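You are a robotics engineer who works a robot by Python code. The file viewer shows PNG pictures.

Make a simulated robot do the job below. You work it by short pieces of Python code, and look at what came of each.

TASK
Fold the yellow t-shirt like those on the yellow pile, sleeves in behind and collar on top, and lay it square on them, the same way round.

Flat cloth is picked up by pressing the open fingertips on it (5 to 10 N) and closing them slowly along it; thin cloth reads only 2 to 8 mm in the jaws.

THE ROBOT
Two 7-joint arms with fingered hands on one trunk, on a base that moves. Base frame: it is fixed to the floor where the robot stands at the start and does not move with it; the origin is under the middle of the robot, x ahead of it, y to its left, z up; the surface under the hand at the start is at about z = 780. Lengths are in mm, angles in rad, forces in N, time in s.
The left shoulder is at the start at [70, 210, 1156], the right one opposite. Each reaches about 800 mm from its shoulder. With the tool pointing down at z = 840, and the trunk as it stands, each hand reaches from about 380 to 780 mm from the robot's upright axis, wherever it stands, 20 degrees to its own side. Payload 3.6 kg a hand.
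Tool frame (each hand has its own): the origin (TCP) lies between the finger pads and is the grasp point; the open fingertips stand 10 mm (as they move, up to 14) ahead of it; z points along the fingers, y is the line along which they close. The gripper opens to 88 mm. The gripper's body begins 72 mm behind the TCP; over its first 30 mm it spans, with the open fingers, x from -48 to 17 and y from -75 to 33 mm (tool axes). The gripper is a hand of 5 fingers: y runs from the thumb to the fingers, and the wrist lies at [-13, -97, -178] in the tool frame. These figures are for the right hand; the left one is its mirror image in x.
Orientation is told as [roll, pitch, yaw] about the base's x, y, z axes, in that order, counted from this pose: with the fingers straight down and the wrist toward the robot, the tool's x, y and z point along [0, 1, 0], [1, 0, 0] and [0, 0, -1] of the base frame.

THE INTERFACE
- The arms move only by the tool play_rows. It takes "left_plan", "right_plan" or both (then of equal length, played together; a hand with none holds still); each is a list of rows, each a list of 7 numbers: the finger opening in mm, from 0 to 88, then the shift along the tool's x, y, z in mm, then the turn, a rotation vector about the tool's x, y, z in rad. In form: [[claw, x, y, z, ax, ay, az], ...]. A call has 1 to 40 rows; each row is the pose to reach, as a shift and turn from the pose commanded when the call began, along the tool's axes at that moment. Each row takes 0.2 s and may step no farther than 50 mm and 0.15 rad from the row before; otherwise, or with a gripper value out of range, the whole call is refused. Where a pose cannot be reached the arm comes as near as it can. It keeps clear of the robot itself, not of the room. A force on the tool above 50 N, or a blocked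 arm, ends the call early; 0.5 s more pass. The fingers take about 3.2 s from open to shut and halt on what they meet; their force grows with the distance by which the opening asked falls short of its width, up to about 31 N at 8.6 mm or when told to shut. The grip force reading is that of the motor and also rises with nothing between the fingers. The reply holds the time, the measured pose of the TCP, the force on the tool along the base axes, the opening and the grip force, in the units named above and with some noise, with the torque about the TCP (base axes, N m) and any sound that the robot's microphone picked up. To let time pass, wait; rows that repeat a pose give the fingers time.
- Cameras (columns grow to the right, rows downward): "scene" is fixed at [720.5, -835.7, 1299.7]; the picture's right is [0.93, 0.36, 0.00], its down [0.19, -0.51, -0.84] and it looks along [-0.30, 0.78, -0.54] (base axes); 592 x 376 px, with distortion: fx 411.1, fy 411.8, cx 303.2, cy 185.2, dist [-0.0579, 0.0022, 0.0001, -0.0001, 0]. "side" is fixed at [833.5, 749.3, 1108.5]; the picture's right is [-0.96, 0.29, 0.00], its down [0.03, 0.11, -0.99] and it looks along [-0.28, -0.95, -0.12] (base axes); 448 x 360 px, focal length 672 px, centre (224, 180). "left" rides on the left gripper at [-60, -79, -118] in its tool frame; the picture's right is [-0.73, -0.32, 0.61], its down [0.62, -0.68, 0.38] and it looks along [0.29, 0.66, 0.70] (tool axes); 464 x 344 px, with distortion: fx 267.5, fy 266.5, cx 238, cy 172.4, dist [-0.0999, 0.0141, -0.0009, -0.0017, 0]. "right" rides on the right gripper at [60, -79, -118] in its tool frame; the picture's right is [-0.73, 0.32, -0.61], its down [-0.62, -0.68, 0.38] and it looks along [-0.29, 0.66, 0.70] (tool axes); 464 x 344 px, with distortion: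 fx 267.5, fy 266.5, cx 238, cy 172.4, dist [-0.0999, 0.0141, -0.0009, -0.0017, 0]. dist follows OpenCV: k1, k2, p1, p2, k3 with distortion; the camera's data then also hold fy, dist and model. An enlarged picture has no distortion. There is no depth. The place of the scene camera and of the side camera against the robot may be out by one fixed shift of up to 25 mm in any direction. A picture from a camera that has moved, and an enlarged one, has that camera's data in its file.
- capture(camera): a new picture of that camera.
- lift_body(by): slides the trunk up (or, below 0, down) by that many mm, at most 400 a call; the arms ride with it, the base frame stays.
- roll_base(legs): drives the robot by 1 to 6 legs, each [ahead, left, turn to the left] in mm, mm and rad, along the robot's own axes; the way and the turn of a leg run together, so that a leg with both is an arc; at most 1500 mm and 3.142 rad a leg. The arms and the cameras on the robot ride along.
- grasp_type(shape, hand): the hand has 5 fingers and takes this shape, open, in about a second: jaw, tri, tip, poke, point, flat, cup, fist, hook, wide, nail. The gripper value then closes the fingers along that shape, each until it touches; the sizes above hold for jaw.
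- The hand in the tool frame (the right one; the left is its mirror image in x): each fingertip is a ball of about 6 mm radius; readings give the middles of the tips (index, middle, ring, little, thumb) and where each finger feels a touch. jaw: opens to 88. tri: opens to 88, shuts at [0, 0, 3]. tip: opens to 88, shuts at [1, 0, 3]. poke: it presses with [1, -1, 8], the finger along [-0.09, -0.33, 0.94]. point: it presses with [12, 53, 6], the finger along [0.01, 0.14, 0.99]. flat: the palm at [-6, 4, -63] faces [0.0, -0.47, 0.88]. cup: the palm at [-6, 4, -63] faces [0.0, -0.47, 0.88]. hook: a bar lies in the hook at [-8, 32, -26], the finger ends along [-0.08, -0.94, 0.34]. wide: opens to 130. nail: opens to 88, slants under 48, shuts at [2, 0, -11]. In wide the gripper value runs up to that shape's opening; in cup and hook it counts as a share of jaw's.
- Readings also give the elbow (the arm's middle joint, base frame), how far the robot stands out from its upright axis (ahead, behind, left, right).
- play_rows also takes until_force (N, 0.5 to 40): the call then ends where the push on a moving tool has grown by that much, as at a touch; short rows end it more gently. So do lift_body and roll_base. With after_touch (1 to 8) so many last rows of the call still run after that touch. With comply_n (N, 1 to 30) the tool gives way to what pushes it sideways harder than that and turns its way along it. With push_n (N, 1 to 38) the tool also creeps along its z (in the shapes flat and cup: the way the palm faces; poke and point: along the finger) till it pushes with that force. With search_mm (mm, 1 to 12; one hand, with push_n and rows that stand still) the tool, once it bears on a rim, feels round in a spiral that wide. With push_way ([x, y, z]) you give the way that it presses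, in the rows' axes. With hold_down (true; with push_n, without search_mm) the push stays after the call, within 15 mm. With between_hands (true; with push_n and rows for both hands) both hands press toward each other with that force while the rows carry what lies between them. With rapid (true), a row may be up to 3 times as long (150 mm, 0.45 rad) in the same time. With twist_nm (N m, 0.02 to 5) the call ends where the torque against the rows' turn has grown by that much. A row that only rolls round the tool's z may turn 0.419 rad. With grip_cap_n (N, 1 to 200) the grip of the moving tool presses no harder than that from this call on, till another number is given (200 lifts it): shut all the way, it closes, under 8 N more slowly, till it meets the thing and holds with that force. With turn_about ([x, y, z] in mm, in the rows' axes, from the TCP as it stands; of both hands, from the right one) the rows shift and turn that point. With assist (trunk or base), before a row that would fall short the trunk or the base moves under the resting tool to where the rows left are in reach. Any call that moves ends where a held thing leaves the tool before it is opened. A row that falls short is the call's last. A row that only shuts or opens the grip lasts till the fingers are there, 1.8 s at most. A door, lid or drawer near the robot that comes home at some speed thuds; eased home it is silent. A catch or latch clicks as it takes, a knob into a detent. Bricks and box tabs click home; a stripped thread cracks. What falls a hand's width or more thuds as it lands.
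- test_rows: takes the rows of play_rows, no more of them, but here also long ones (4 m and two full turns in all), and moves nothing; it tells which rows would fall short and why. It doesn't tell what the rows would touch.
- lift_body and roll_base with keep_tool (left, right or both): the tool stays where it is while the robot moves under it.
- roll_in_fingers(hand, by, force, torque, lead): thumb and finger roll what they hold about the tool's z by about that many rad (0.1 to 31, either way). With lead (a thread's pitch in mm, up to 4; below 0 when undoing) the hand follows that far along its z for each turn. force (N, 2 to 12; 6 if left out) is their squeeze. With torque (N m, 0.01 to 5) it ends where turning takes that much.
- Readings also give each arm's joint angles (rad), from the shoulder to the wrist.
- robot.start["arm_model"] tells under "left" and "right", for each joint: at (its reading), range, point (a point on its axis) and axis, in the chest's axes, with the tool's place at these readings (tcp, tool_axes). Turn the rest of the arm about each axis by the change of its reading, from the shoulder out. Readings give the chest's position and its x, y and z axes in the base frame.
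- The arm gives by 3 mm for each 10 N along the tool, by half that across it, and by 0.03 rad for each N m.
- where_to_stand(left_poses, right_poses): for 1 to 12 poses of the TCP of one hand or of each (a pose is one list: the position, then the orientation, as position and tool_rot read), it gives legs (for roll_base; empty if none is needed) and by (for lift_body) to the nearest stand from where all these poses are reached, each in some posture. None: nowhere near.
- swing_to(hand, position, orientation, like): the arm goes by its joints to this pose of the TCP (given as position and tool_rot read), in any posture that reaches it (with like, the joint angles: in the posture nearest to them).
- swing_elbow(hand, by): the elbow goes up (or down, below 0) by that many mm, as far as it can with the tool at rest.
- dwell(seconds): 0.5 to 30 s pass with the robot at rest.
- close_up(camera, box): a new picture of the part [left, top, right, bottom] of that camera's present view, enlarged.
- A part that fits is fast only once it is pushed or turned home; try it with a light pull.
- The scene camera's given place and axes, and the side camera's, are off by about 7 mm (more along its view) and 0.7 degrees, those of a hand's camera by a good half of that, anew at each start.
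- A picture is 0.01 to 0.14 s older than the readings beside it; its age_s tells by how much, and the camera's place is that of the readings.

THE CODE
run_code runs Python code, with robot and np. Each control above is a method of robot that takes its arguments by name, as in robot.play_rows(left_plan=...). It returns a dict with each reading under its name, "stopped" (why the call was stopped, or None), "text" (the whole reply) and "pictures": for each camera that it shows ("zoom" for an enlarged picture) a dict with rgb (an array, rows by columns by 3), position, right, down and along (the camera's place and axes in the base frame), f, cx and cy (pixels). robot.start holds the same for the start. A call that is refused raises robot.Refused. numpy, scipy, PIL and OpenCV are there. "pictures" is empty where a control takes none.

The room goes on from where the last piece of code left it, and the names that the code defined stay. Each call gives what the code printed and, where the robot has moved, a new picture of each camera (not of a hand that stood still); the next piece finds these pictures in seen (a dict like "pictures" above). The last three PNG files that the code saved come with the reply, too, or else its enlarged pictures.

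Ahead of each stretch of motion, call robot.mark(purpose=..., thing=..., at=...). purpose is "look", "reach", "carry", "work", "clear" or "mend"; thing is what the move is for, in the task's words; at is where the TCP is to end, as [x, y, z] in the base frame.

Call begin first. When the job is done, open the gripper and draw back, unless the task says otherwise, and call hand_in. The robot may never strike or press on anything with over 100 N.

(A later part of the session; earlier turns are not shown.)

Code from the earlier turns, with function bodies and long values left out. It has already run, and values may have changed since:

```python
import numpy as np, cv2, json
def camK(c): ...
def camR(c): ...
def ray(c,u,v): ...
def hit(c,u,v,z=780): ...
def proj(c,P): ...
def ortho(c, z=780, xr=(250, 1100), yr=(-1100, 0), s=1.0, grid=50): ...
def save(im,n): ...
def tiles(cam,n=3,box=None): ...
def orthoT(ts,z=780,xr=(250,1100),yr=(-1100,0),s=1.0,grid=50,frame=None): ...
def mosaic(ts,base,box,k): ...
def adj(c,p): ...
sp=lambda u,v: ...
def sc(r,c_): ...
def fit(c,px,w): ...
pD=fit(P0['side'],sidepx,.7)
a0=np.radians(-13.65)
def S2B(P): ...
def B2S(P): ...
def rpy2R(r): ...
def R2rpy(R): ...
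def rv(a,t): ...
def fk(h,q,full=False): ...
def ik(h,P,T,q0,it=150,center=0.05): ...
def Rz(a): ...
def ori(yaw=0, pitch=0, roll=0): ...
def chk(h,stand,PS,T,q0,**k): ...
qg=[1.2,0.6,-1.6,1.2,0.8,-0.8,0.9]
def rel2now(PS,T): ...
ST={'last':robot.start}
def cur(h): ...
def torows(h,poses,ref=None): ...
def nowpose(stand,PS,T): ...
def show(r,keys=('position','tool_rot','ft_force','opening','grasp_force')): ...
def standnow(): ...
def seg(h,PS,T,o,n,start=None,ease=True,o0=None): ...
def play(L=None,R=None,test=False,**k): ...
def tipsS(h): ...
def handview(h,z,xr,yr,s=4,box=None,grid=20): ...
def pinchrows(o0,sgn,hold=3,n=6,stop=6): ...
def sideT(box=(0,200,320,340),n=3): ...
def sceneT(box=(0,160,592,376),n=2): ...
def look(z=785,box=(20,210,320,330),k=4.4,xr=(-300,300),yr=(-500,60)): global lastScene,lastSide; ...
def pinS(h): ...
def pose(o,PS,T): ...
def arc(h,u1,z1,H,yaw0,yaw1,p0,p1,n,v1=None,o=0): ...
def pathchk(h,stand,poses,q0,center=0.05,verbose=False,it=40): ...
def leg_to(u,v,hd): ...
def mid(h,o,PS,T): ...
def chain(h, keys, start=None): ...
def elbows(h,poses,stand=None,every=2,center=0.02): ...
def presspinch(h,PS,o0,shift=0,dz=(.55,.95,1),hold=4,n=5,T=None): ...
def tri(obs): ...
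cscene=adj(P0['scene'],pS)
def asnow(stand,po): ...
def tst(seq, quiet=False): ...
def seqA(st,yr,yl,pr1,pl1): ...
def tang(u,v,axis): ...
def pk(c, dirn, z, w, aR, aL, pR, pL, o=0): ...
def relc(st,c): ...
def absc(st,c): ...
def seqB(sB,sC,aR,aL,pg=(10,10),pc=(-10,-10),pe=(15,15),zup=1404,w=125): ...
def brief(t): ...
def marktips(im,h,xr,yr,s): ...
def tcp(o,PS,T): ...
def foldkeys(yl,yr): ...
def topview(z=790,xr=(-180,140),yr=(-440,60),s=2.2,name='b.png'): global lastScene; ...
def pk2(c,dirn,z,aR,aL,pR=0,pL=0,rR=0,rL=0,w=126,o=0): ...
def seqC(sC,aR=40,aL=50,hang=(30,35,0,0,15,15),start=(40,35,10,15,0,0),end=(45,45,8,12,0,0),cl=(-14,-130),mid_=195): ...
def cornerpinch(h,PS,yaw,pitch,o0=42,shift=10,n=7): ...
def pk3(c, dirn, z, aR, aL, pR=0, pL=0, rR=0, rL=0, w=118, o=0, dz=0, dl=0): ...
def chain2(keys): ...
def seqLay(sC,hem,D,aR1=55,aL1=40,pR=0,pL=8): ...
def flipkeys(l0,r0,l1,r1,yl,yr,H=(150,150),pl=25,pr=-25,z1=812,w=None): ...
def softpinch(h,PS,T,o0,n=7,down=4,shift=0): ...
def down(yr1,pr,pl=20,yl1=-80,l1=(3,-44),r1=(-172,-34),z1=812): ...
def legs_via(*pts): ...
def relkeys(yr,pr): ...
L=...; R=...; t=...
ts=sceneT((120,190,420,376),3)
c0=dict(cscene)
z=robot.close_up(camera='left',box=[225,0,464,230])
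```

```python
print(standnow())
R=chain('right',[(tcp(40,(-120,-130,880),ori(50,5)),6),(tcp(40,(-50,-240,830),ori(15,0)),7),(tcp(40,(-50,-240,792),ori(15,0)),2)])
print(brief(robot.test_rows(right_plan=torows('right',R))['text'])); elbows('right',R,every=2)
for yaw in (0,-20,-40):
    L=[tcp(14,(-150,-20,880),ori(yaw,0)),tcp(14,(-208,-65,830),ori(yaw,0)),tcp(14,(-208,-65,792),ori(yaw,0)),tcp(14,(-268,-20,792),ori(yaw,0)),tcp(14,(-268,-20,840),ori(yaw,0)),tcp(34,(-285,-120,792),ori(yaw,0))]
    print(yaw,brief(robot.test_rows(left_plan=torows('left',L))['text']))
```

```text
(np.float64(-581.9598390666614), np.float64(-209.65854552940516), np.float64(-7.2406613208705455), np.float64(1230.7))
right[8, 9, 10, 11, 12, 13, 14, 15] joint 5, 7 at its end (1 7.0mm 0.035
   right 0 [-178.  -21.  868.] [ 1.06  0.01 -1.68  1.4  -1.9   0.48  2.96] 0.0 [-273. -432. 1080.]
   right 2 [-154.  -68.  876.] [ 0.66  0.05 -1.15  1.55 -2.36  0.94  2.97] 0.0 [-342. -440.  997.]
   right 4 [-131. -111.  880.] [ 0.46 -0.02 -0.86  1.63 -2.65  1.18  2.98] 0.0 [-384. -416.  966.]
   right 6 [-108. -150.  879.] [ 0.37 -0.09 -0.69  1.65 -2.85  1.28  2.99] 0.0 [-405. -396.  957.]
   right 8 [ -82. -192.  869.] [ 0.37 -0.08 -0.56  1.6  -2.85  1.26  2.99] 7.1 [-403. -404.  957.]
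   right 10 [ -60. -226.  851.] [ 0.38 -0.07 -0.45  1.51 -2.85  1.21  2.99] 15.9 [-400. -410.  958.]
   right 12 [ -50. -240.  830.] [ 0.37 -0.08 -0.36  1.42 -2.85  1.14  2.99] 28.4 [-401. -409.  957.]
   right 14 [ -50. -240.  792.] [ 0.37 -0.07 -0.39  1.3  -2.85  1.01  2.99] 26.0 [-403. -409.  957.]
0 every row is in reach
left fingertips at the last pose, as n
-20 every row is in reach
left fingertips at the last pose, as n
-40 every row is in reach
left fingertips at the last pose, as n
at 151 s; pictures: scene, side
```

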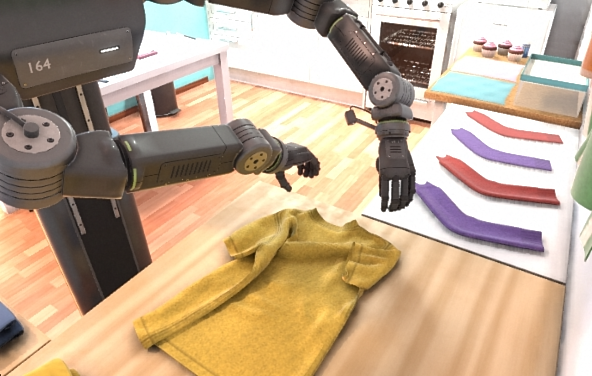

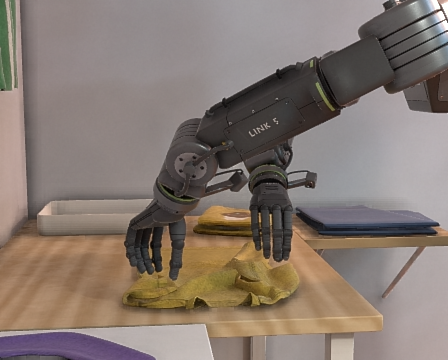

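```python
import time
look(785,xr=(-330,150),yr=(-480,120))
save(robot.capture(camera='scene')['pictures']['scene']['rgb'],'c.png')
print(standnow()); print(tipsS('left'),tipsS('right'))
print({k:ST['last'][k] for k in ST['last'] if k not in('pictures','text')})
```

```text
(np.float64(-581.9598390666614), np.float64(-209.65854552940516), np.float64(-7.2406613208705455), np.float64(1230.7))
[[ -3.57  29.33 849.47]
 [  8.81  36.07 848.13]
 [ 19.52  44.31 852.01]
 [ 31.14  50.24 862.18]
 [-25.26  69.45 848.95]] [[-193.81   27.67  863.89]
 [-180.76   26.01  864.9 ]
 [-166.72   27.05  866.24]
 [-153.15   23.92  878.32]
 [-190.32  -18.31  852.03]]
{'stopped': None, 'clock': 151.2, 'left_position': [647.5, -202.0, 852.3], 'left_tool_rot': [-0.002, 0.002, -1.197], 'left_ft_force': [-0.1, -0.2, -0.4], 'left_torque': [-0.02, -0.01, 0.03], 'left_opening': 31.7, 'left_grasp_force': 0.0, 'left_shape': 'jaw', 'left_fingertips': [[-4.5, 21.5, 2.8], [9.5, 23.1, 4.1], [23.0, 22.5, 0.2], [35.9, 24.3, -10.0], [0.8, -23.8, 3.4]], 'left_joint angles': [1.162, 1.093, -1.635, 1.398, 1.972, -0.6, -0.85], 'left_elbow': [404.0, 39.0, 1163.0], 'right_position': [464.2, -203.8, 860.5], 'right_tool_rot': [-0.003, -0.302, 1.302], 'right_ft_force': [0.0, -0.7, -0.8], 'right_torque': [0.14, 0.0, 0.02], 'right_opening': 34.6, 'right_grasp_force': 0.0, 'right_shape': 'jaw', 'right_fingertips': [[4.6, 23.0, 3.6], [-8.5, 22.1, 2.3], [-22.5, 23.9, 1.5], [-36.2, 24.9, -10.8], [-0.3, -24.3, 1.3]], 'right_joint angles': [1.045, -0.073, -1.693, 1.299, -1.679, 0.457, 2.665], 'right_elbow': [281.0, -587.0, 1075.0], 'trunk travel left (down, up)': [-767.0, 173.0], 'robot x, y, heading': [27.8, -318.0, -0.364], 'stands out': [600.0, 270.0, 530.0, 270.0], 'chest position': [32.7, -319.4, 1230.7], 'chest axes': [[0.9343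, -0.3566, -0.0029], [0.3566, 0.9343, -0.002], [0.0034, 0.0008, 1.0]], 'arm_model': {'left': {'at': [2.15007, 0.12287, -1.92615, 1.45491, 1.54392, -1.20271, 1.34914], 'range': [[-1.15192, 2.96706], [-0.40143, 2.56563], [-2.56563, 2.56563], [0.03491, 2.51327], [-2.86234, 2.86234], [-1.41372, 1.41372], [-3.00197, 3.00197]], 'point': [[67.6, 144.4, 0.0], [67.6, 212.3, -0.1], [143.9, 223.7, 50.1], [330.3, 223.1, 160.5], [388.9, 145.0, 162.0], [464.3, -35.3, 130.0], [497.5, -35.4, 86.1]], 'axis': [[0.0, -1.0, 0.0018], [-0.5493, 0.0015, 0.8357], [-0.8294, -0.1235, -0.5449], [0.4793, 0.3439, -0.8075], [-0.3811, 0.9103, 0.1615], [-0.7775, -0.221, -0.5889], [-0.604, 0.0011, 0.797]], 'slides': [False, False, False, False, False, False, False], 'tcp': [561.7, -48.2, -47.6], 'tool_axes': [[-0.0003, 1.0, -0.0016], [1.0, 0.0003, 0.0027], [0.0027, -0.0016, -1.0]]}, 'right': {'at': [-1.0657, 1.30428, 1.53746, 2.19894, 1.49819, -1.41319, 0.36233], 'range': [[-1.15192, 2.96706], [-0.40143, 2.56563], [-2.56563, 2.56563], [0.03491, 2.51327], [-2.86234, 2.86234], [-1.41372, 1.41372], [-3.00197, 3.00197]], 'point': [[67.6, -140.3, 0.5], [67.6, -208.3, 0.7], [46.4, -297.1, -11.0], [21.9, -511.9, -25.3], [108.6, -506.1, 19.3], [273.0, -435.8, 104.5], [306.2, -436.1, 60.6]], 'axis': [[0.0, -1.0, 0.0018], [-0.4857, 0.0015, 0.8741], [-0.2302, -0.9649, -0.1262], [-0.4573, -0.0072, 0.8893], [0.8303, 0.3547, 0.4299], [0.2845, -0.933, 0.2204], [0.6036, -0.0043, -0.7973]], 'slides': [False, False, False, False, False, False, False], 'tcp': [370.3, -424.3, -73.2], 'tool_axes': [[-0.002, 1.0, -0.0068], [1.0, 0.002, 0.0022], [0.0022, -0.0068, -1.0]]}}, "left joints allow a turn about the tool's z of": [1.047, -0.175], "right joints allow a turn about the tool's z of": [0.0, -0.698], 'left_mean force': [0.2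, 0.2, -0.78], 'right_mean force': [-0.23, -0.24, 0.02], 'right hand out of reach, approached as far as the arm can': 'row 1', 'stopped in row 9 (left hand)': 'the held thing left the tool; the commanded pose is now the measured one', 'cut short': 'leg 2'}
at 151 s; pictures: a.png, b.png, c.png
```

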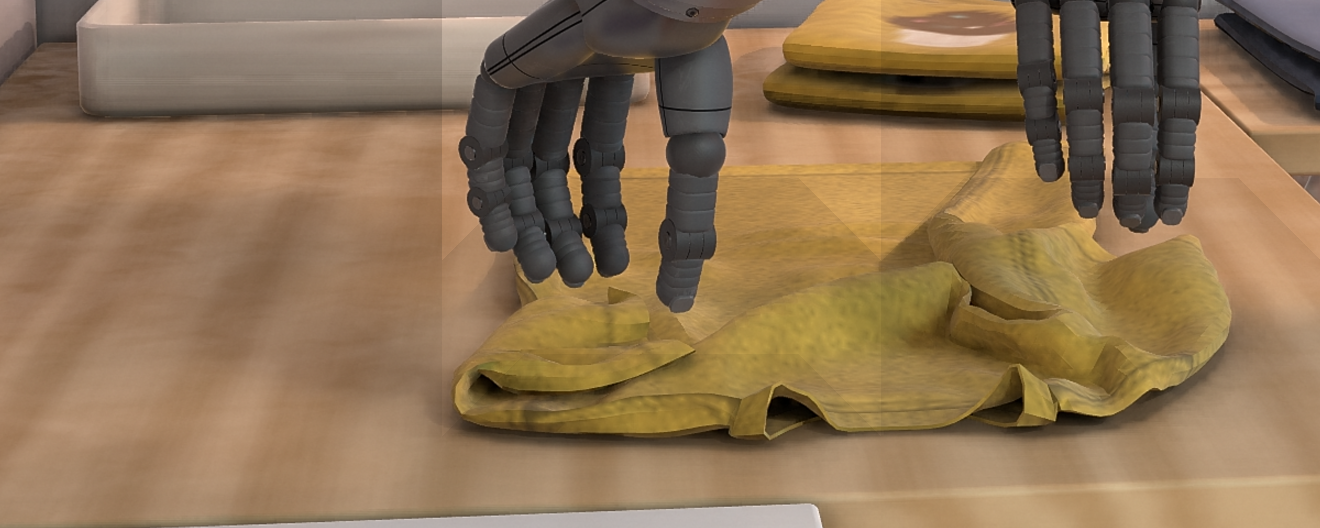

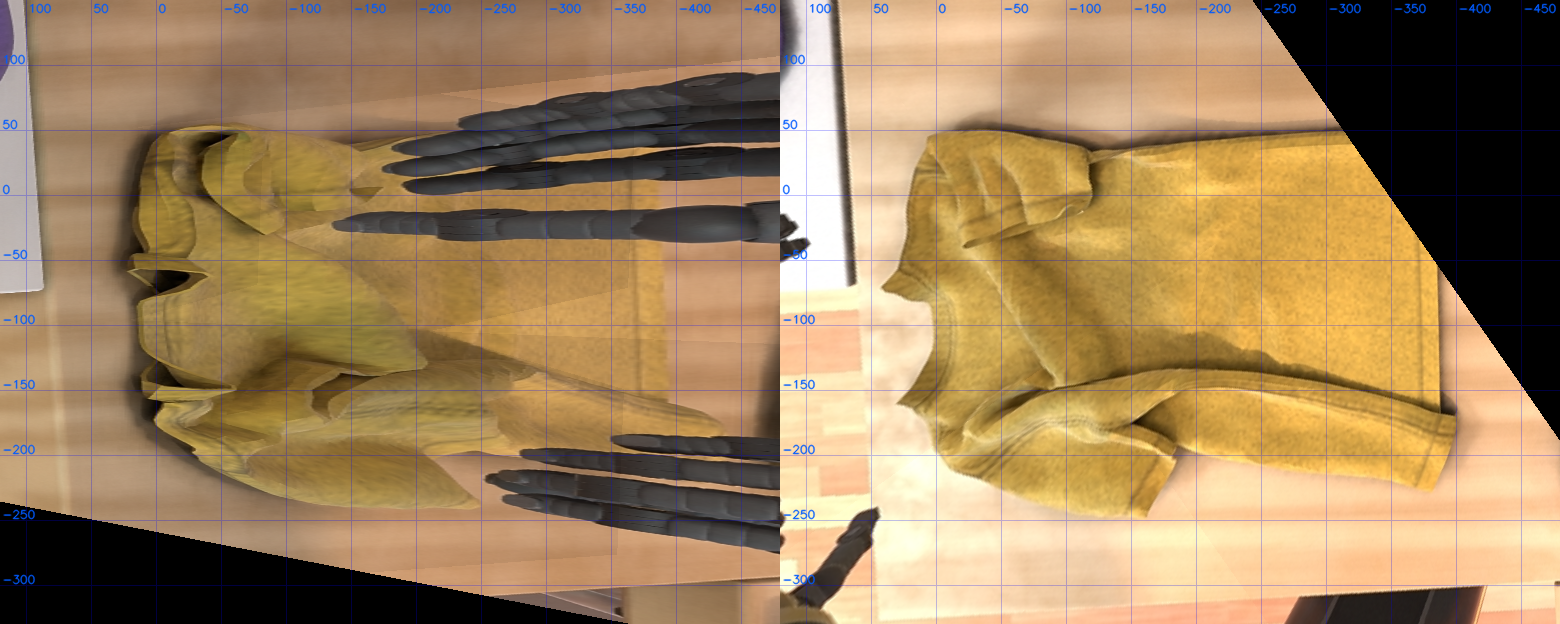

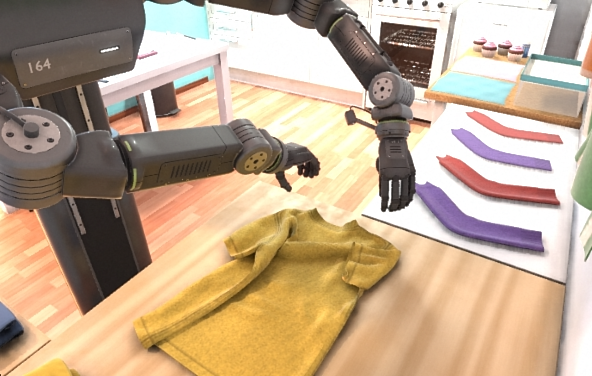

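```python
topview(795,xr=(-300,100),yr=(-300,100),s=2.6,name='b.png')
save(robot.close_up(camera='scene',box=[200,190,420,330])['pictures']['zoom']['rgb'],'a.png')
print(qg)
for yaw in (0,15,30,45):
    print(yaw,[np.round(x,2) for x in chk('right',standnow(),(-50,-240,880),ori(yaw),qg if not isinstance(qg,dict) else qg['right'])])
```

```text
[1.2, 0.6, -1.6, 1.2, 0.8, -0.8, 0.9]
0 [array([ 1.26,  0.26, -1.74,  1.57,  0.6 , -1.19,  1.46]), np.float64(0.0), np.float64(0.0), array([-261.16, -510.6 , 1135.57])]
15 [array([ 1.17,  0.33, -1.62,  1.59,  0.61, -1.06,  1.11]), np.float64(0.0), np.float64(0.0), array([-275.94, -530.22, 1115.24])]
30 [array([ 1.13,  0.37, -1.54,  1.56,  0.75, -0.92,  0.73]), np.float64(0.0), np.float64(0.0), array([-284.35, -541.57, 1107.46])]
45 [array([ 1.13,  0.38, -1.51,  1.5 ,  0.99, -0.81,  0.31]), np.float64(0.0), np.float64(0.0), array([-285.82, -545.68, 1108.37])]
at 151 s; pictures: b.png, a.png
```

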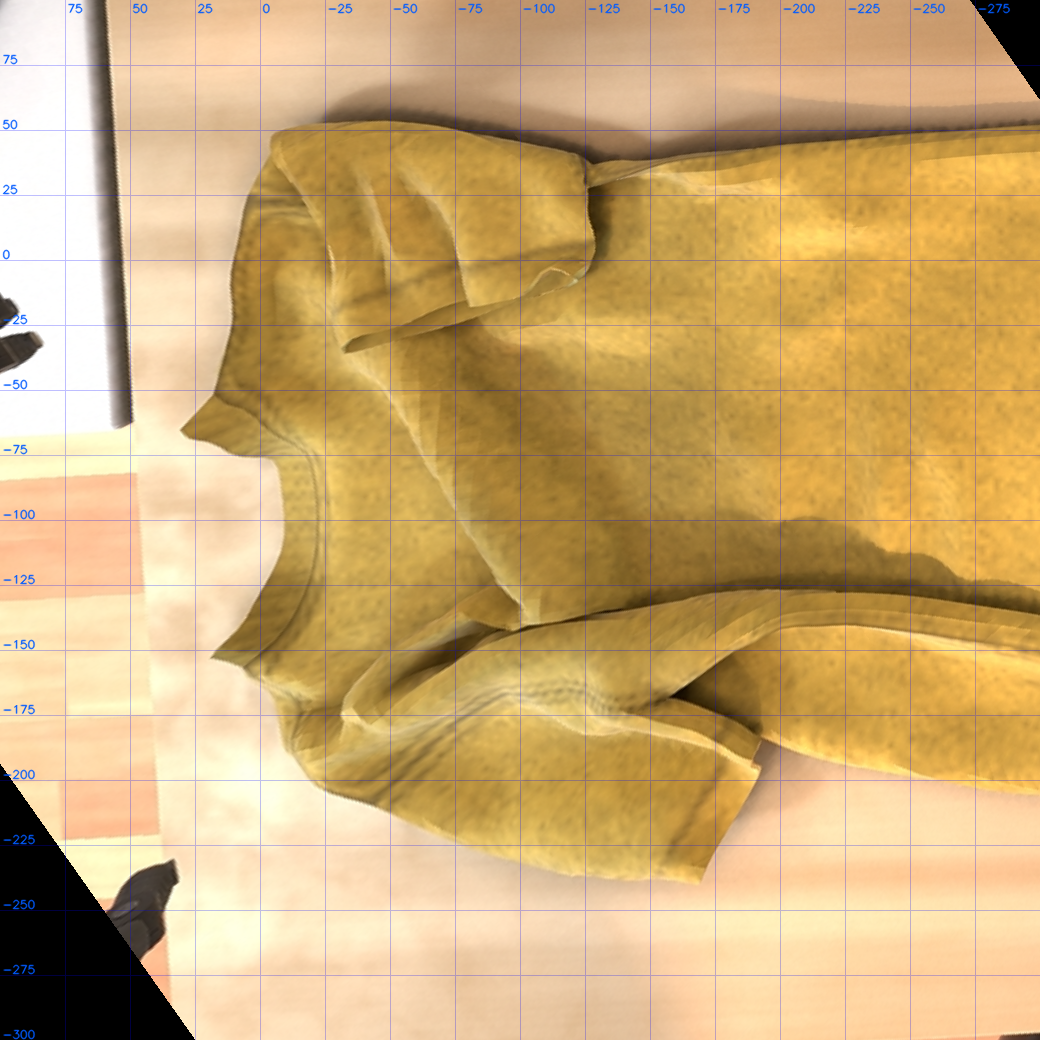

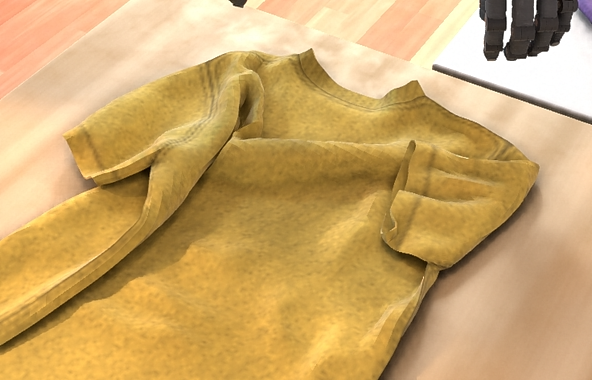

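```python
st=standnow(); c=S2B([st[0],st[1],st[3]]); Rc=Rz(a0+np.radians(st[2]))
q0=np.array(ST['last']['right_joint angles'])
for tgt,yaw,pit in (((-60,-235,870),30,10),((-60,-235,870),45,10),((-60,-235,870),45,0)):
    q1,e,er,el=chk('right',st,tgt,ori(yaw,pit),qg); print(tgt,yaw,pit,q1.round(2),e)
    for s in np.linspace(0,1,9):
        P,T,ps,ax=fk('right',q0+(q1-q0)*s,True); P=Rc@P+c; T=Rc@T
        cam=P+T@np.array([60,-79,-118])
        print('  ',s,B2S(P).round(),(Rz(-a0)@T[:,2]).round(2),'el',B2S(Rc@ps[3]+c).round(),'cam',B2S(cam).round())
```

```text
(-60, -235, 870) 30 10 [ 0.99  0.43 -1.49  1.67  0.44 -0.83  0.86] 2.3013249603851656e-13
   0.0 [-190.    7.  863.] [ 0.02  0.3  -0.95] el [-276. -407. 1076.] cam [-254. -102.  951.]
   0.125 [-179.   11.  896.] [ 0.02  0.48 -0.88] el [-276. -427. 1074.] cam [-247. -110.  962.]
   0.25 [-153.    5.  926.] [ 0.09  0.61 -0.79] el [-278. -446. 1072.] cam [-235. -117.  972.]
   0.375 [-117.  -15.  947.] [ 0.2   0.66 -0.72] el [-281. -465. 1071.] cam [-219. -126.  981.]
   0.5 [-80. -48. 955.] [ 0.32  0.64 -0.7 ] el [-285. -484. 1070.] cam [-201. -138.  987.]
   0.625 [-49. -91. 946.] [ 0.4   0.54 -0.75] el [-290. -503. 1071.] cam [-183. -155.  988.]
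   0.75 [ -33. -140.  926.] [ 0.4   0.39 -0.83] el [-296. -521. 1071.] cam [-171. -178.  984.]
   0.875 [ -36. -189.  898.] [ 0.31  0.24 -0.92] el [-303. -540. 1073.] cam [-168. -204.  978.]
   1.0 [ -60. -235.  870.] [ 0.15  0.09 -0.98] el [-311. -557. 1075.] cam [-175. -232.  972.]
(-60, -235, 870) 45 10 [ 1.04  0.46 -1.51  1.6   0.78 -0.63  0.43] 2.1934950269202788e-13
   0.0 [-190.    7.  863.] [ 0.02  0.3  -0.95] el [-276. -407. 1076.] cam [-254. -102.  951.]
   0.125 [-178.    6.  892.] [ 0.02  0.47 -0.88] el [-275. -428. 1075.] cam [-244. -115.  960.]
   0.25 [-151.   -3.  919.] [ 0.08  0.59 -0.81] el [-277. -448. 1075.] cam [-230. -126.  968.]
   0.375 [-114.  -25.  938.] [ 0.19  0.63 -0.75] el [-279. -469. 1076.] cam [-212. -139.  974.]
   0.5 [-76. -59. 943.] [ 0.3   0.6  -0.74] el [-282. -489. 1077.] cam [-192. -154.  978.]
   0.625 [ -46. -102.  934.] [ 0.37  0.5  -0.78] el [-287. -509. 1078.] cam [-175. -175.  978.]
   0.75 [ -32. -150.  915.] [ 0.36  0.37 -0.86] el [-293. -528. 1081.] cam [-164. -201.  975.]
   0.875 [ -36. -195.  891.] [ 0.27  0.23 -0.93] el [-300. -547. 1084.] cam [-163. -231.  972.]
   1.0 [ -60. -235.  870.] [ 0.12  0.12 -0.98] el [-308. -566. 1088.] cam [-172. -262.  972.]
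(-60, -235, 870) 45 0 [ 1.11  0.38 -1.52  1.52  0.94 -0.81  0.34] 3.673581532754771e-13
   0.0 [-190.    7.  863.] [ 0.02  0.3  -0.95] el [-276. -407. 1076.] cam [-254. -102.  951.]
   0.125 [-173.   11.  898.] [ 0.03  0.48 -0.88] el [-274. -425. 1078.] cam [-241. -110.  963.]
   0.25 [-139.    4.  929.] [ 0.12  0.6  -0.79] el [-274. -442. 1080.] cam [-223. -117.  974.]
   0.375 [-94. -19. 949.] [ 0.24  0.63 -0.74] el [-274. -460. 1082.] cam [-200. -126.  983.]
   0.5 [-51. -57. 952.] [ 0.36  0.56 -0.75] el [-275. -477. 1085.] cam [-176. -140.  987.]
   0.625 [ -21. -104.  939.] [ 0.4   0.43 -0.81] el [-277. -495. 1088.] cam [-156. -161.  987.]
   0.75 [ -11. -153.  914.] [ 0.35  0.26 -0.9 ] el [-280. -512. 1092.] cam [-144. -187.  984.]
   0.875 [ -25. -199.  888.] [ 0.2   0.11 -0.97] el [-284. -529. 1097.] cam [-146. -217.  982.]
   1.0 [ -60. -235.  870.] [-0. -0. -1.] el [-289. -545. 1101.] cam [-158. -248.  988.]
at 151 s; pictures: none, as the robot has not moved
```

```python
T=ori(30,0); tgt=(-58,-232,865)
q1,e,er,el=chk('right',st,tgt,T,qg)
robot.mark(purpose='mend',thing='yellow t-shirt',at=[float(x) for x in S2B((-55,-228,790))])
r=show(robot.swing_to(hand='right',position=[float(x) for x in S2B(tgt)],orientation=[float(x) for x in R2rpy(T)],like=[float(x) for x in q1]))
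L,R=chain2([((tcp(22,(-120,0,868),ori(-42)),tcp(30,(-56,-229,835),ori(30))),4),((tcp(16,(-203,-58,840),ori(-30)),tcp(28,(-55,-228,808),ori(30))),4),((tcp(16,(-210,-62,812),ori(-30)),tcp(28,(-55,-228,797),ori(30))),2)])
t=play(L,R,test=True)
```

```text
stopped: None clock 153.9
left S [-12.3  49.5 852.2] rot [ -0.1   0.1 -68.6] F [-0.7, 0.1, -0.3] open 31.7 g 0.1 q [ 1.16  1.09 -1.63  1.4   1.98 -0.6  -0.86]
right S [ -57.4 -231.8  865. ] rot [ 0.2 -0.1 16.4] F [-0.1, -0.1, 0.3] open 34.6 g 0.0 q [ 1.06  0.34 -1.5   1.56  0.68 -0.94  0.73]
base [27.8, -318.1, -0.364] chest [32.4, -320.3, 1231.2]
every row is in reach
left fingertips at the last pose, as now bent (base frame): [[442.0, -283.0, 809.0], [452.0, -272.0, 808.0], [462.0, -262.0, 812.0], [472.0, -254.0, 822.0], [413.0, -247.0, 808.0]]
right fingertips at the last pose, as now bent (base frame): [[560.0, -451.0, 794.0], [564.0, -464.0, 794.0], [569.0, -477.0, 796.0], [574.0, -489.0, 807.0], [517.0, -469.0, 795.0]]
at 154 s; pictures: scene, right, side
```

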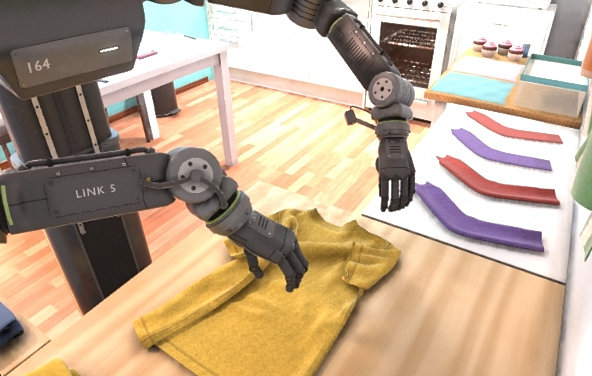

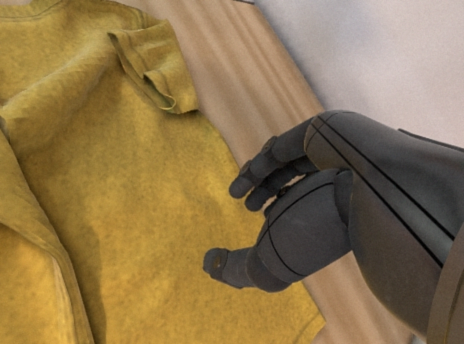

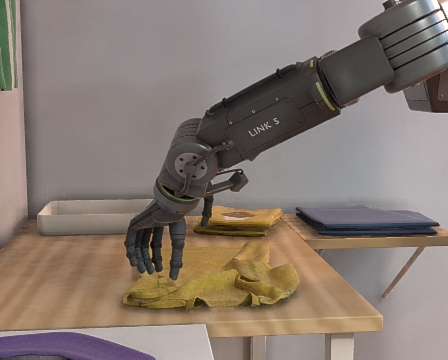

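```python
L,R=chain2([((tcp(22,(-110,-5,866),ori(-35)),tcp(30,(-56,-229,838),ori(30))),4),((tcp(16,(-196,-70,838),ori(-12)),tcp(28,(-55,-228,808),ori(30))),4),((tcp(16,(-203,-76,800),ori(-10)),tcp(28,(-55,-228,795),ori(30))),3)])
t=robot.test_rows(left_plan=torows('left',L),right_plan=torows('right',R))['text']; print(t.split('\n')[0])
if t.startswith('every'):
    robot.mark(purpose='mend',thing='yellow t-shirt',at=[float(x) for x in S2B((-203,-76,795))])
    r=play(L,R)
    pl=B2S(cur('left')[0]); pr=B2S(cur('right')[0])
    L=[tcp(16,pl,ori(-10))]*5+chain('left',[(tcp(16,(-266,-24,pl[2]),ori(-30)),9)])
    R=[tcp(28,pr,ori(30))]*len(L)
    t=robot.test_rows(left_plan=torows('left',L),right_plan=torows('right',R))['text']; print(t.split('\n')[0])
    if t.startswith('every'):
        robot.mark(purpose='mend',thing='yellow t-shirt',at=[float(x) for x in S2B((-266,-24,792))])
        r=play(L,R,push_n=4)
look(785,xr=(-380,120),yr=(-480,120))
```

```text
every row is in reach
stopped: None clock 156.8
left S [-203.7  -75.9  800.5] rot [ -0.1   0.  -23.8] F [0.3, 0.3, 0.1] open 14.9 g 0.1 q [ 0.78  1.03 -1.71  2.22  0.01 -1.16  1.6 ]
right S [ -55.3 -228.1  795.2] rot [-0.3  0.1 16.4] F [0.0, -0.1, 0.2] open 29.0 g 0.1 q [ 0.96  0.27 -1.53  1.36  0.59 -0.8   0.7 ]
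base [27.8, -318.1, -0.364] chest [31.6, -320.4, 1231.6]
every row is in reach
stopped: None clock 160.3
left S [-265.2  -24.9  791.2] rot [  0.   -0.3 -43.5] F [1.5, -0.8, 3.8] open 14.9 g 0.0 q [ 0.7   1.3  -1.81  2.28 -0.23 -0.76  1.45]
right S [ -55.6 -228.4  791.4] rot [ 0.3  0.1 16.4] F [-0.1, -0.2, 2.2] open 28.6 g 0.1 q [ 0.95  0.26 -1.53  1.34  0.6  -0.78  0.7 ]
base [27.8, -318.1, -0.364] chest [31.0, -320.4, 1231.6]
at 160 s; pictures: scene, right, left, side, a.png, b.png
```

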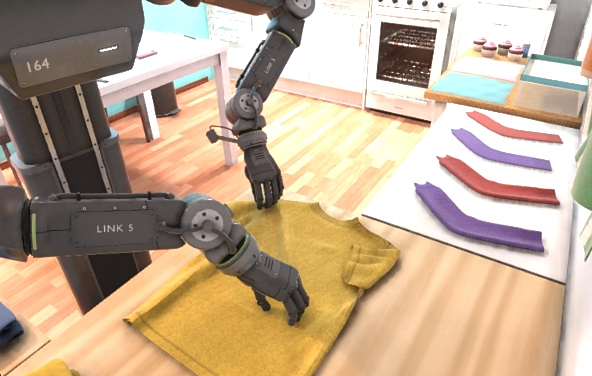

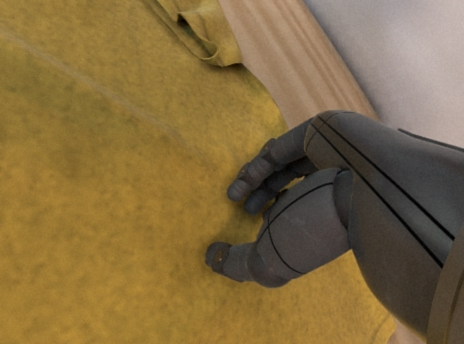

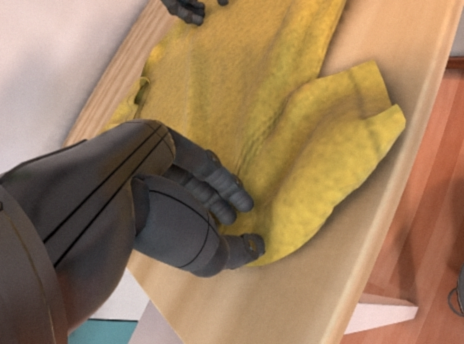

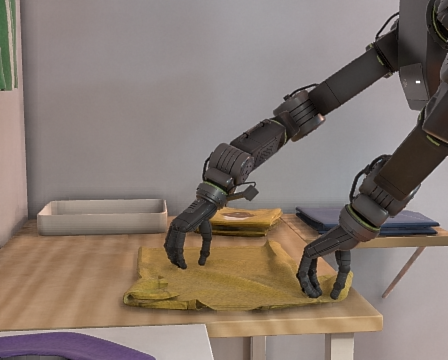

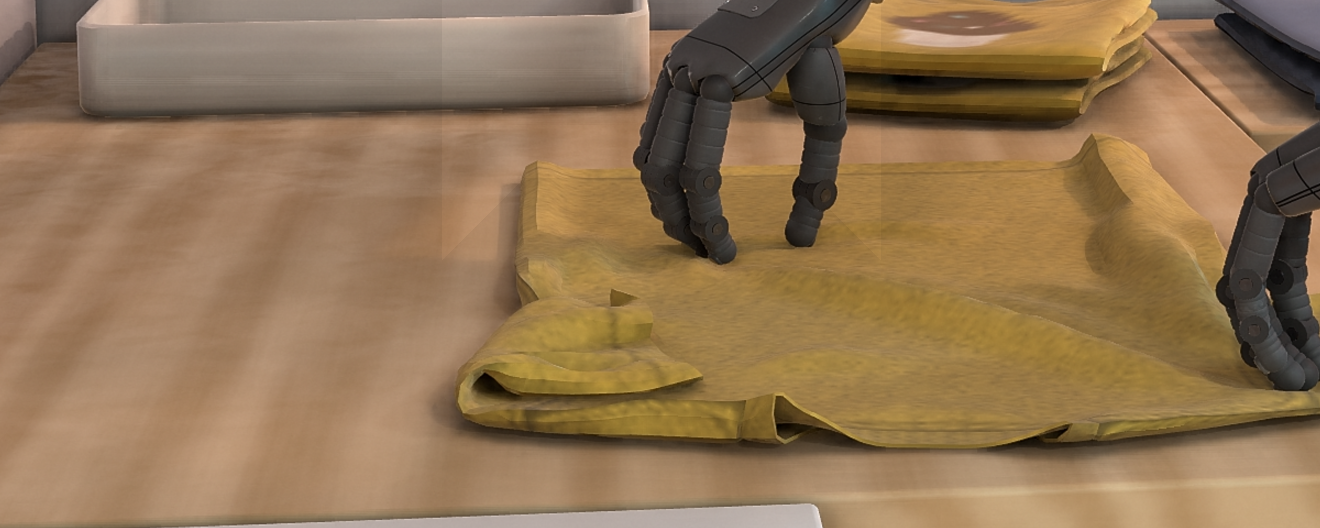

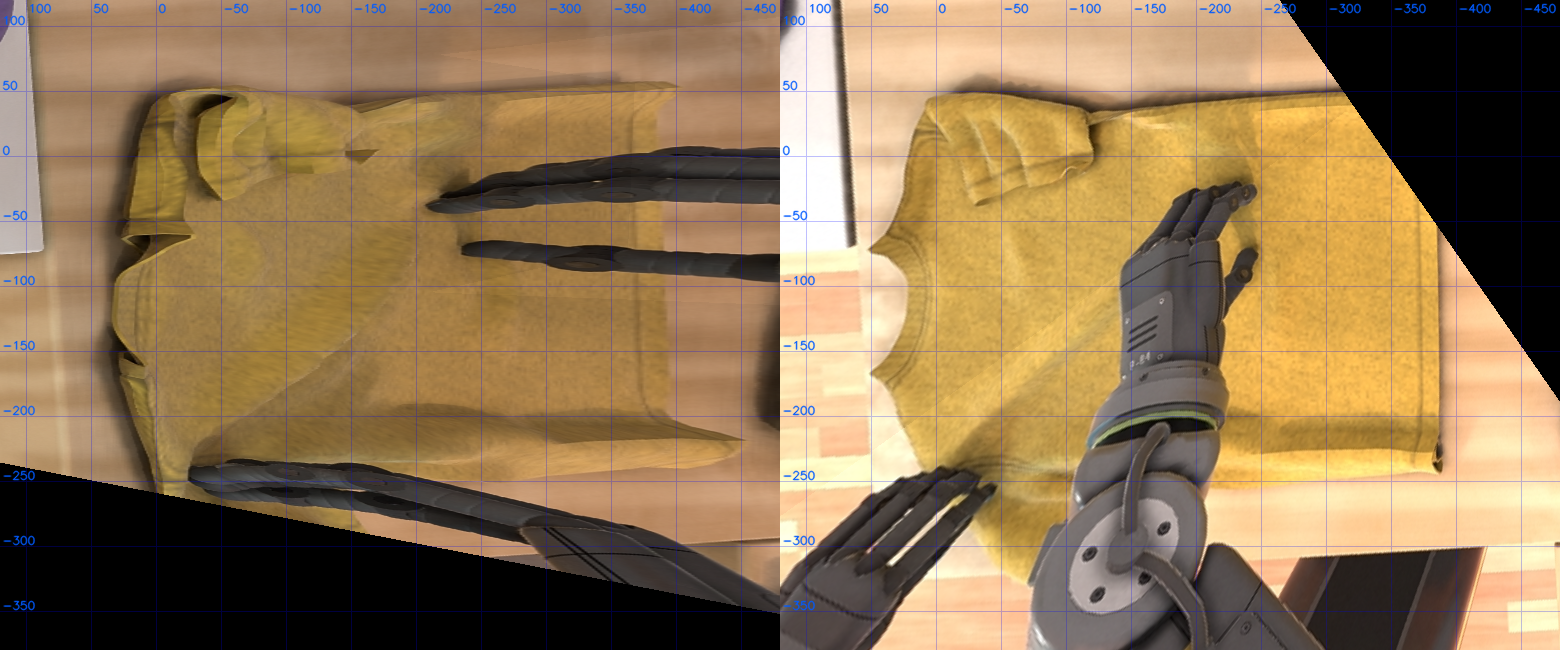

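```python
im=handview('left',788,(-380,-160),(-220,40),s=3.6); save(im,'a.png')
save(robot.close_up(camera='scene',box=[110,280,190,345])['pictures']['zoom']['rgb'],'b.png')
save(robot.close_up(camera='side',box=[240,225,320,290])['pictures']['zoom']['rgb'],'c.png')
```

```text
at 160 s; pictures: a.png, b.png, c.png
```

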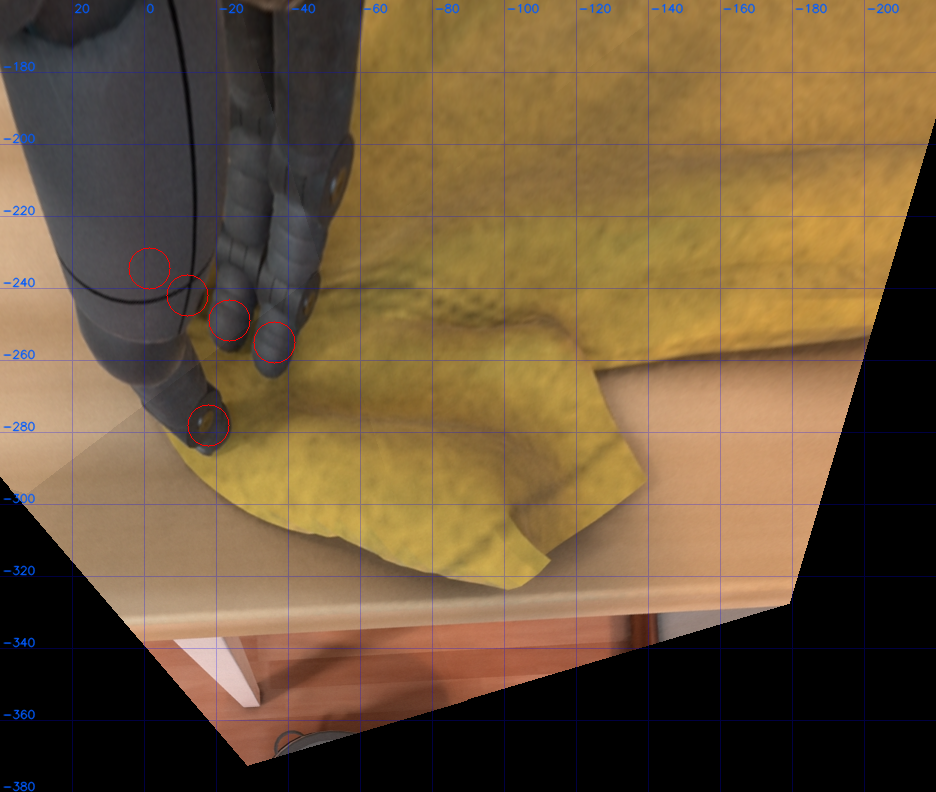

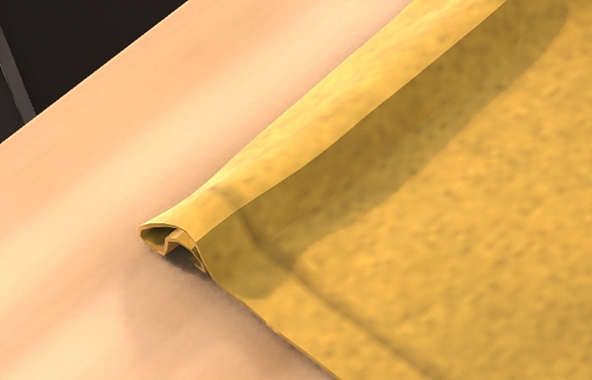

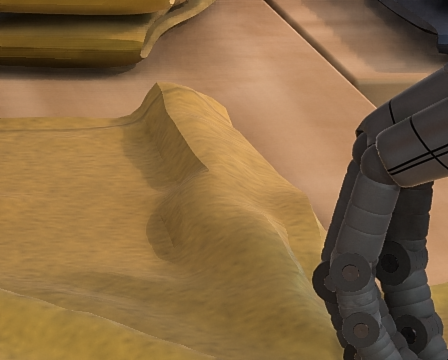

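```python
save(robot.close_up(camera='left',box=[270,40,430,180])['pictures']['zoom']['rgb'],'a.png')
save(robot.close_up(camera='side',box=[290,250,380,320])['pictures']['zoom']['rgb'],'b.png')
save(robot.close_up(camera='scene',box=[180,180,280,250])['pictures']['zoom']['rgb'],'c.png')
```

```text
at 160 s; pictures: a.png, b.png, c.png
```

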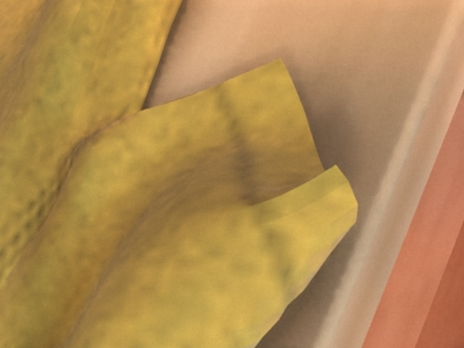

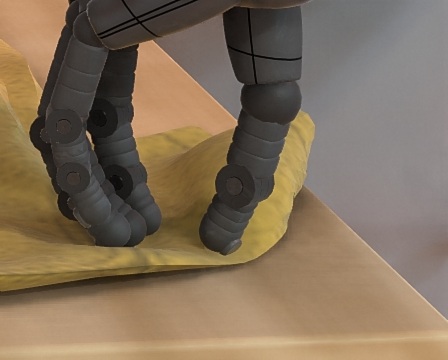

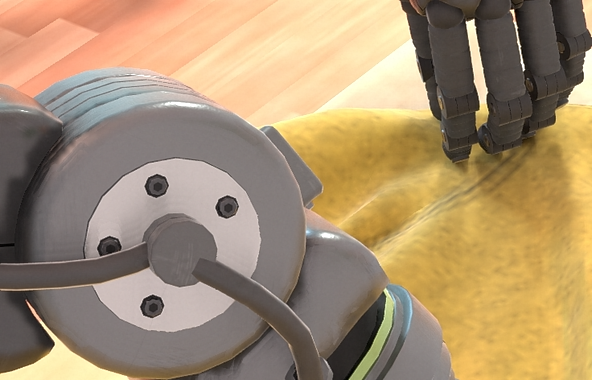

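```python
zl=robot.close_up(camera='left',box=[270,40,430,180])['pictures']['zoom']; zs=adj(robot.close_up(camera='side',box=[290,250,380,320])['pictures']['zoom'],pD)
for a,b in(((335,167),(303,112)),((357,210),(315,127)),((281,60),(160,128))):
    x=tri([(zl,*a),(zs,*b)]); print(x, B2S(x[0] if isinstance(x,tuple) else x))
st=standnow()
def scan(h,stand,PS,yaws,pitches,rolls=(0,)):
    for y in yaws:
        for p in pitches:
            for ro in rolls:
                q,e,er,el=chk(h,stand,PS,ori(y,p,ro),qg)
                print(h,PS,y,p,ro,q.round(2),round(e,1),round(er,3),el.round())
scan('left',st,(-322,-80,808),(-20,-40,-60),(0,-15))
scan('left',st,(-72,-50,812),(-20,-40),(0,-20))
scan('right',st,(-262,-365,791),(0,20,40),(0,))
scan('right',st,(-154,-365,808),(0,20,40),(0,-20))
```

```text
[ 310.69 -275.93  806.23] [-322.08 -101.81  806.23]
[ 308.01 -270.36  801.88] [-326.    -97.04  801.88]
[ 335.41 -328.32  785.12] [-285.69 -146.89  785.12]
left (-322, -80, 808) -20 0 0 [ 0.13  1.1  -1.36  2.44 -0.32 -1.19  1.37] 0.0 0.0 [-429.  245. 1068.]
left (-322, -80, 808) -20 -15 0 [ 0.53  1.06 -1.58  2.43  0.16 -1.29  1.34] 0.0 0.0 [-369.  231. 1080.]
left (-322, -80, 808) -40 0 0 [ 0.31  1.21 -1.49  2.42 -0.2  -0.88  1.14] 0.0 0.0 [-411.  260. 1102.]
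left (-322, -80, 808) -40 -15 0 [ 0.56  1.11 -1.58  2.41  0.25 -1.11  0.97] 0.0 0.0 [-370.  239. 1093.]
left (-322, -80, 808) -60 0 0 [ 0.43  1.26 -1.53  2.37  0.09 -0.61  0.7 ] 0.0 0.0 [-402.  266. 1122.]
left (-322, -80, 808) -60 -15 0 [ 0.61  1.13 -1.58  2.38  0.42 -0.98  0.56] 0.0 0.0 [-366.  242. 1102.]
left (-72, -50, 812) -20 0 0 [ 0.82  1.   -1.43  1.84  0.46 -0.78  1.01] 0.0 0.0 [-317.  213. 1104.]
left (-72, -50, 812) -20 -20 0 [ 1.05  0.86 -1.56  1.64  0.99 -0.99  0.71] 0.0 0.0 [-272.  179. 1122.]
left (-72, -50, 812) -40 0 0 [ 0.88  1.02 -1.47  1.75  0.84 -0.55  0.42] 0.0 0.0 [-315.  218. 1116.]
left (-72, -50, 812) -40 -20 0 [ 1.05  0.86 -1.54  1.6   1.12 -0.93  0.27] 0.0 0.0 [-271.  179. 1121.]
right (-262, -365, 791) 0 0 0 [ 0.44  0.82 -1.41  2.19 -0.07 -1.28  1.37] 0.0 0.0 [-467. -643. 1027.]
right (-262, -365, 791) 20 0 0 [ 0.55  0.92 -1.48  2.18  0.05 -0.98  1.11] 0.0 0.0 [-461. -666. 1056.]
right (-262, -365, 791) 40 0 0 [ 0.64  0.98 -1.52  2.13  0.3  -0.72  0.7 ] 0.0 0.0 [-455. -678. 1077.]
right (-154, -365, 808) 0 0 0 [ 0.82  0.72 -1.53  1.95  0.23 -1.17  1.36] 0.0 0.0 [-383. -627. 1062.]
right (-154, -365, 808) 0 -20 0 [ 1.13  0.62 -1.74  1.76  0.82 -1.13  1.23] 0.0 0.0 [-326. -611. 1115.]
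right (-154, -365, 808) 20 0 0 [ 0.81  0.79 -1.49  1.92  0.37 -0.89  0.97] 0.0 0.0 [-395. -644. 1072.]
right (-154, -365, 808) 20 -20 0 [ 1.09  0.64 -1.67  1.74  0.88 -1.05  0.81] 0.0 0.0 [-333. -615. 1108.]
right (-154, -365, 808) 40 0 0 [ 0.87  0.82 -1.51  1.85  0.7  -0.67  0.45] 0.0 0.0 [-392. -652. 1086.]
right (-154, -365, 808) 40 -20 0 [ 1.07  0.64 -1.64  1.71  1.   -0.99  0.37] 0.0 0.0 [-334. -615. 1106.]
at 160 s; pictures: 715_zoom.png, 716_zoom.png
```

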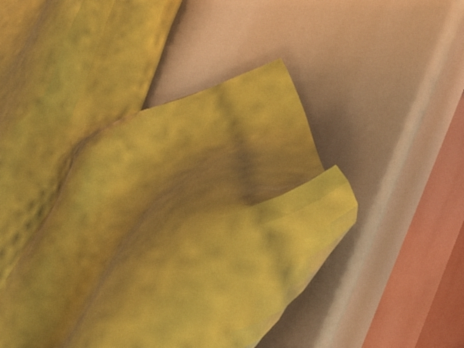

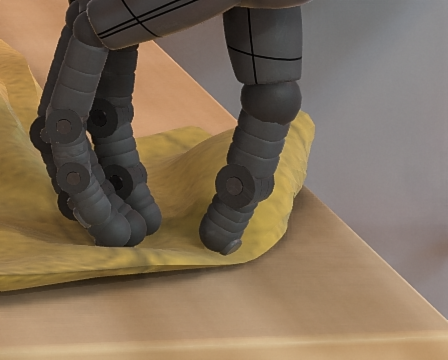

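```python
Lk=[(tcp(20,(-268,-28,822),ori(-30)),2),(tcp(36,(-295,-55,846),ori(-32)),4),(tcp(44,(-318,-80,842),ori(-35)),5),(tcp(44,(-319,-82,838),ori(-35)),4)]
Rk=[(tcp(30,(-65,-238,822),ori(28)),2),(tcp(38,(-145,-320,838),ori(20)),4),(tcp(42,(-205,-360,803),ori(12)),4),(tcp(42,(-230,-362,797),ori(12)),2),(tcp(42,(-262,-363,796),ori(12)),3)]
L=chain('left',Lk); R=chain('right',Rk)
t=robot.test_rows(left_plan=torows('left',L),right_plan=torows('right',R))['text']; print(t.split('\n')[0])
if t.startswith('every'):
    robot.mark(purpose='reach',thing='yellow t-shirt near sleeve and hem corner',at=[float(x) for x in S2B((-262,-363,796))])
    r=play(L,R)
    a=handview('left',795,(-380,-220),(-180,20),s=3.4); b=handview('right',784,(-330,-170),(-440,-240),s=3.4)
    save(np.hstack([a,b]),'a.png')
    save(robot.close_up(camera='side',box=[230,215,390,320])['pictures']['zoom']['rgb'],'b.png')
    save(robot.close_up(camera='scene',box=[90,190,290,350])['pictures']['zoom']['rgb'],'c.png')
```

```text
left hand would fall short: row 7, 8, 9, 10, 11, 12, 13, 14, 15 (row 7: joint 4 at its end (1 is at the shoulder); short by 9.0 mm and 0.017 rad; the last pose is in reach with the trunk moved by 50.0 mm; with assist the robot looks for a place from which the rows are in reach)
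at 160 s; pictures: scene, side
```

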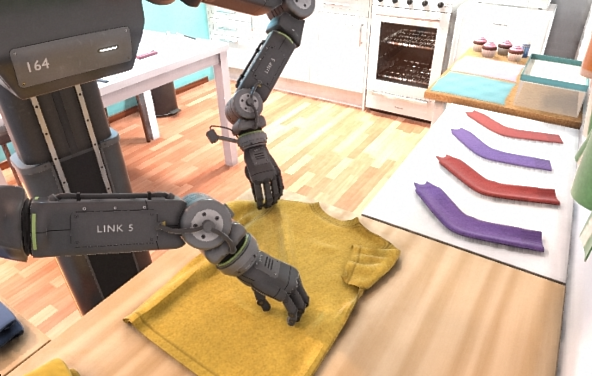

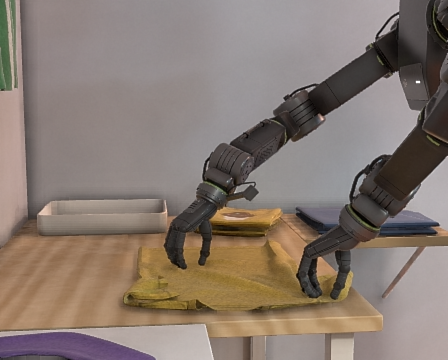

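```python
st=standnow()
for dz in (50,70):
    s2=(st[0],st[1],st[2],st[3]+dz)
    seq=[(s2,tcp(20,(-265,-25,791+dz),ori(-30)),tcp(30,(-55,-228,791+dz),ori(30))),
     (s2,tcp(44,(-318,-80,842),ori(-35)),tcp(42,(-205,-360,803),ori(12))),
     (s2,tcp(44,(-322,-85,800),ori(-35)),tcp(42,(-262,-363,790),ori(12))),
     (s2,tcp(0,(-315,-70,880),ori(-35)),tcp(0,(-250,-363,830),ori(12))),
     (s2,tcp(0,(-215,-55,935),ori(-30,-5)),tcp(0,(-205,-363,850),ori(12,-5))),
     (s2,tcp(0,(-72,-55,815),ori(-25,-25)),tcp(0,(-154,-363,808),ori(12,-25)))]
    print(dz,tst(seq,True))
    seq=[(s2,tcp(44,(-30,-40,815),ori(-30)),tcp(42,(42,-363,790),ori(12))),
     (s2,tcp(44,(30,-40,795),ori(-30)),tcp(42,(42,-363,790),ori(12))),
     (s2,tcp(0,(-75,-40,815),ori(-30,20)),tcp(0,(-70,-363,808),ori(12,20)))]
    print(dz,tst(seq,True))
```

```text
50 every row is in reach
50 every row is in reach
70 every row is in reach
70 every row is in reach
at 160 s; pictures: scene, side
```

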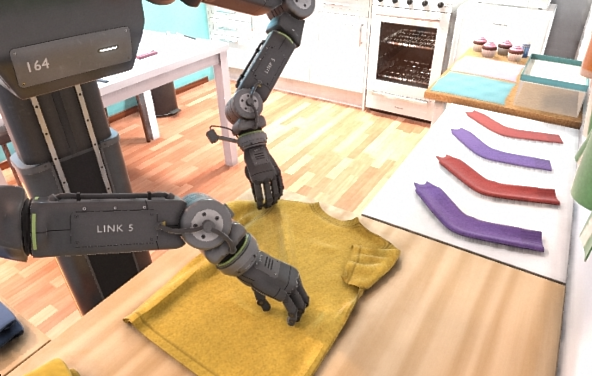

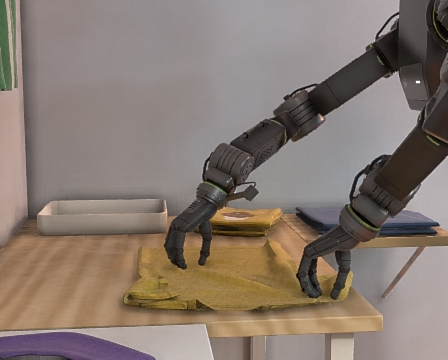

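```python
robot.mark(purpose='reach',thing='yellow t-shirt near sleeve and hem corner',at=[float(x) for x in S2B((-262,-363,796))])
r=show(robot.lift_body(by=58))
Lk=[(tcp(36,(-295,-55,848),ori(-32)),4),(tcp(44,(-318,-80,842),ori(-35)),4),(tcp(44,(-319,-82,838),ori(-35)),5)]
Rk=[(tcp(38,(-145,-320,840),ori(20)),4),(tcp(42,(-205,-360,803),ori(12)),4),(tcp(42,(-230,-362,797),ori(12)),2),(tcp(42,(-262,-363,796),ori(12)),3)]
L=chain('left',Lk); R=chain('right',Rk)
t=robot.test_rows(left_plan=torows('left',L),right_plan=torows('right',R))['text']; print(t.split('\n')[0])
if t.startswith('every'):
    r=play(L,R)
    a=handview('left',795,(-380,-220),(-180,20),s=3.4); b=handview('right',784,(-330,-170),(-440,-240),s=3.4)
    save(np.hstack([a,b]),'a.png')
    save(robot.close_up(camera='side',box=[230,215,390,320])['pictures']['zoom']['rgb'],'b.png')
    save(robot.close_up(camera='scene',box=[90,190,290,350])['pictures']['zoom']['rgb'],'c.png')
```

```text
stopped: None clock 161.5
left S [-265.7  -23.4  846.9] rot [  0.   -0.3 -43.5] F [-0.1, -0.3, -0.3] open 15.6 g 0.1 q [ 0.7   1.3  -1.82  2.28 -0.24 -0.76  1.46]
right S [ -55.2 -228.1  847.8] rot [ 0.2  0.2 16.4] F [-0.2, -0.2, 0.1] open 28.6 g 0.1 q [ 0.95  0.26 -1.53  1.34  0.6  -0.78  0.69]
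base [27.8, -318.0, -0.364] chest [31.5, -320.0, 1288.8]
every row is in reach
stopped: None clock 165.2
left S [-318.8  -81.9  838.2] rot [  0.1   0.2 -48.7] F [0.0, 0.0, 0.3] open 42.2 g 0.1 q [ 0.59  1.13 -1.85  2.33 -0.33 -0.96  1.41]
right S [-262.5 -362.9  796.4] rot [ 0.2 -0.2 -1.6] F [0.5, 0.0, -0.3] open 41.3 g 0.1 q [ 0.45  0.82 -1.49  2.02 -0.11 -0.99  1.28]
base [27.8, -318.1, -0.364] chest [30.2, -320.7, 1288.4]
at 165 s; pictures: scene, right, left, side, a.png, b.png, c.png
```

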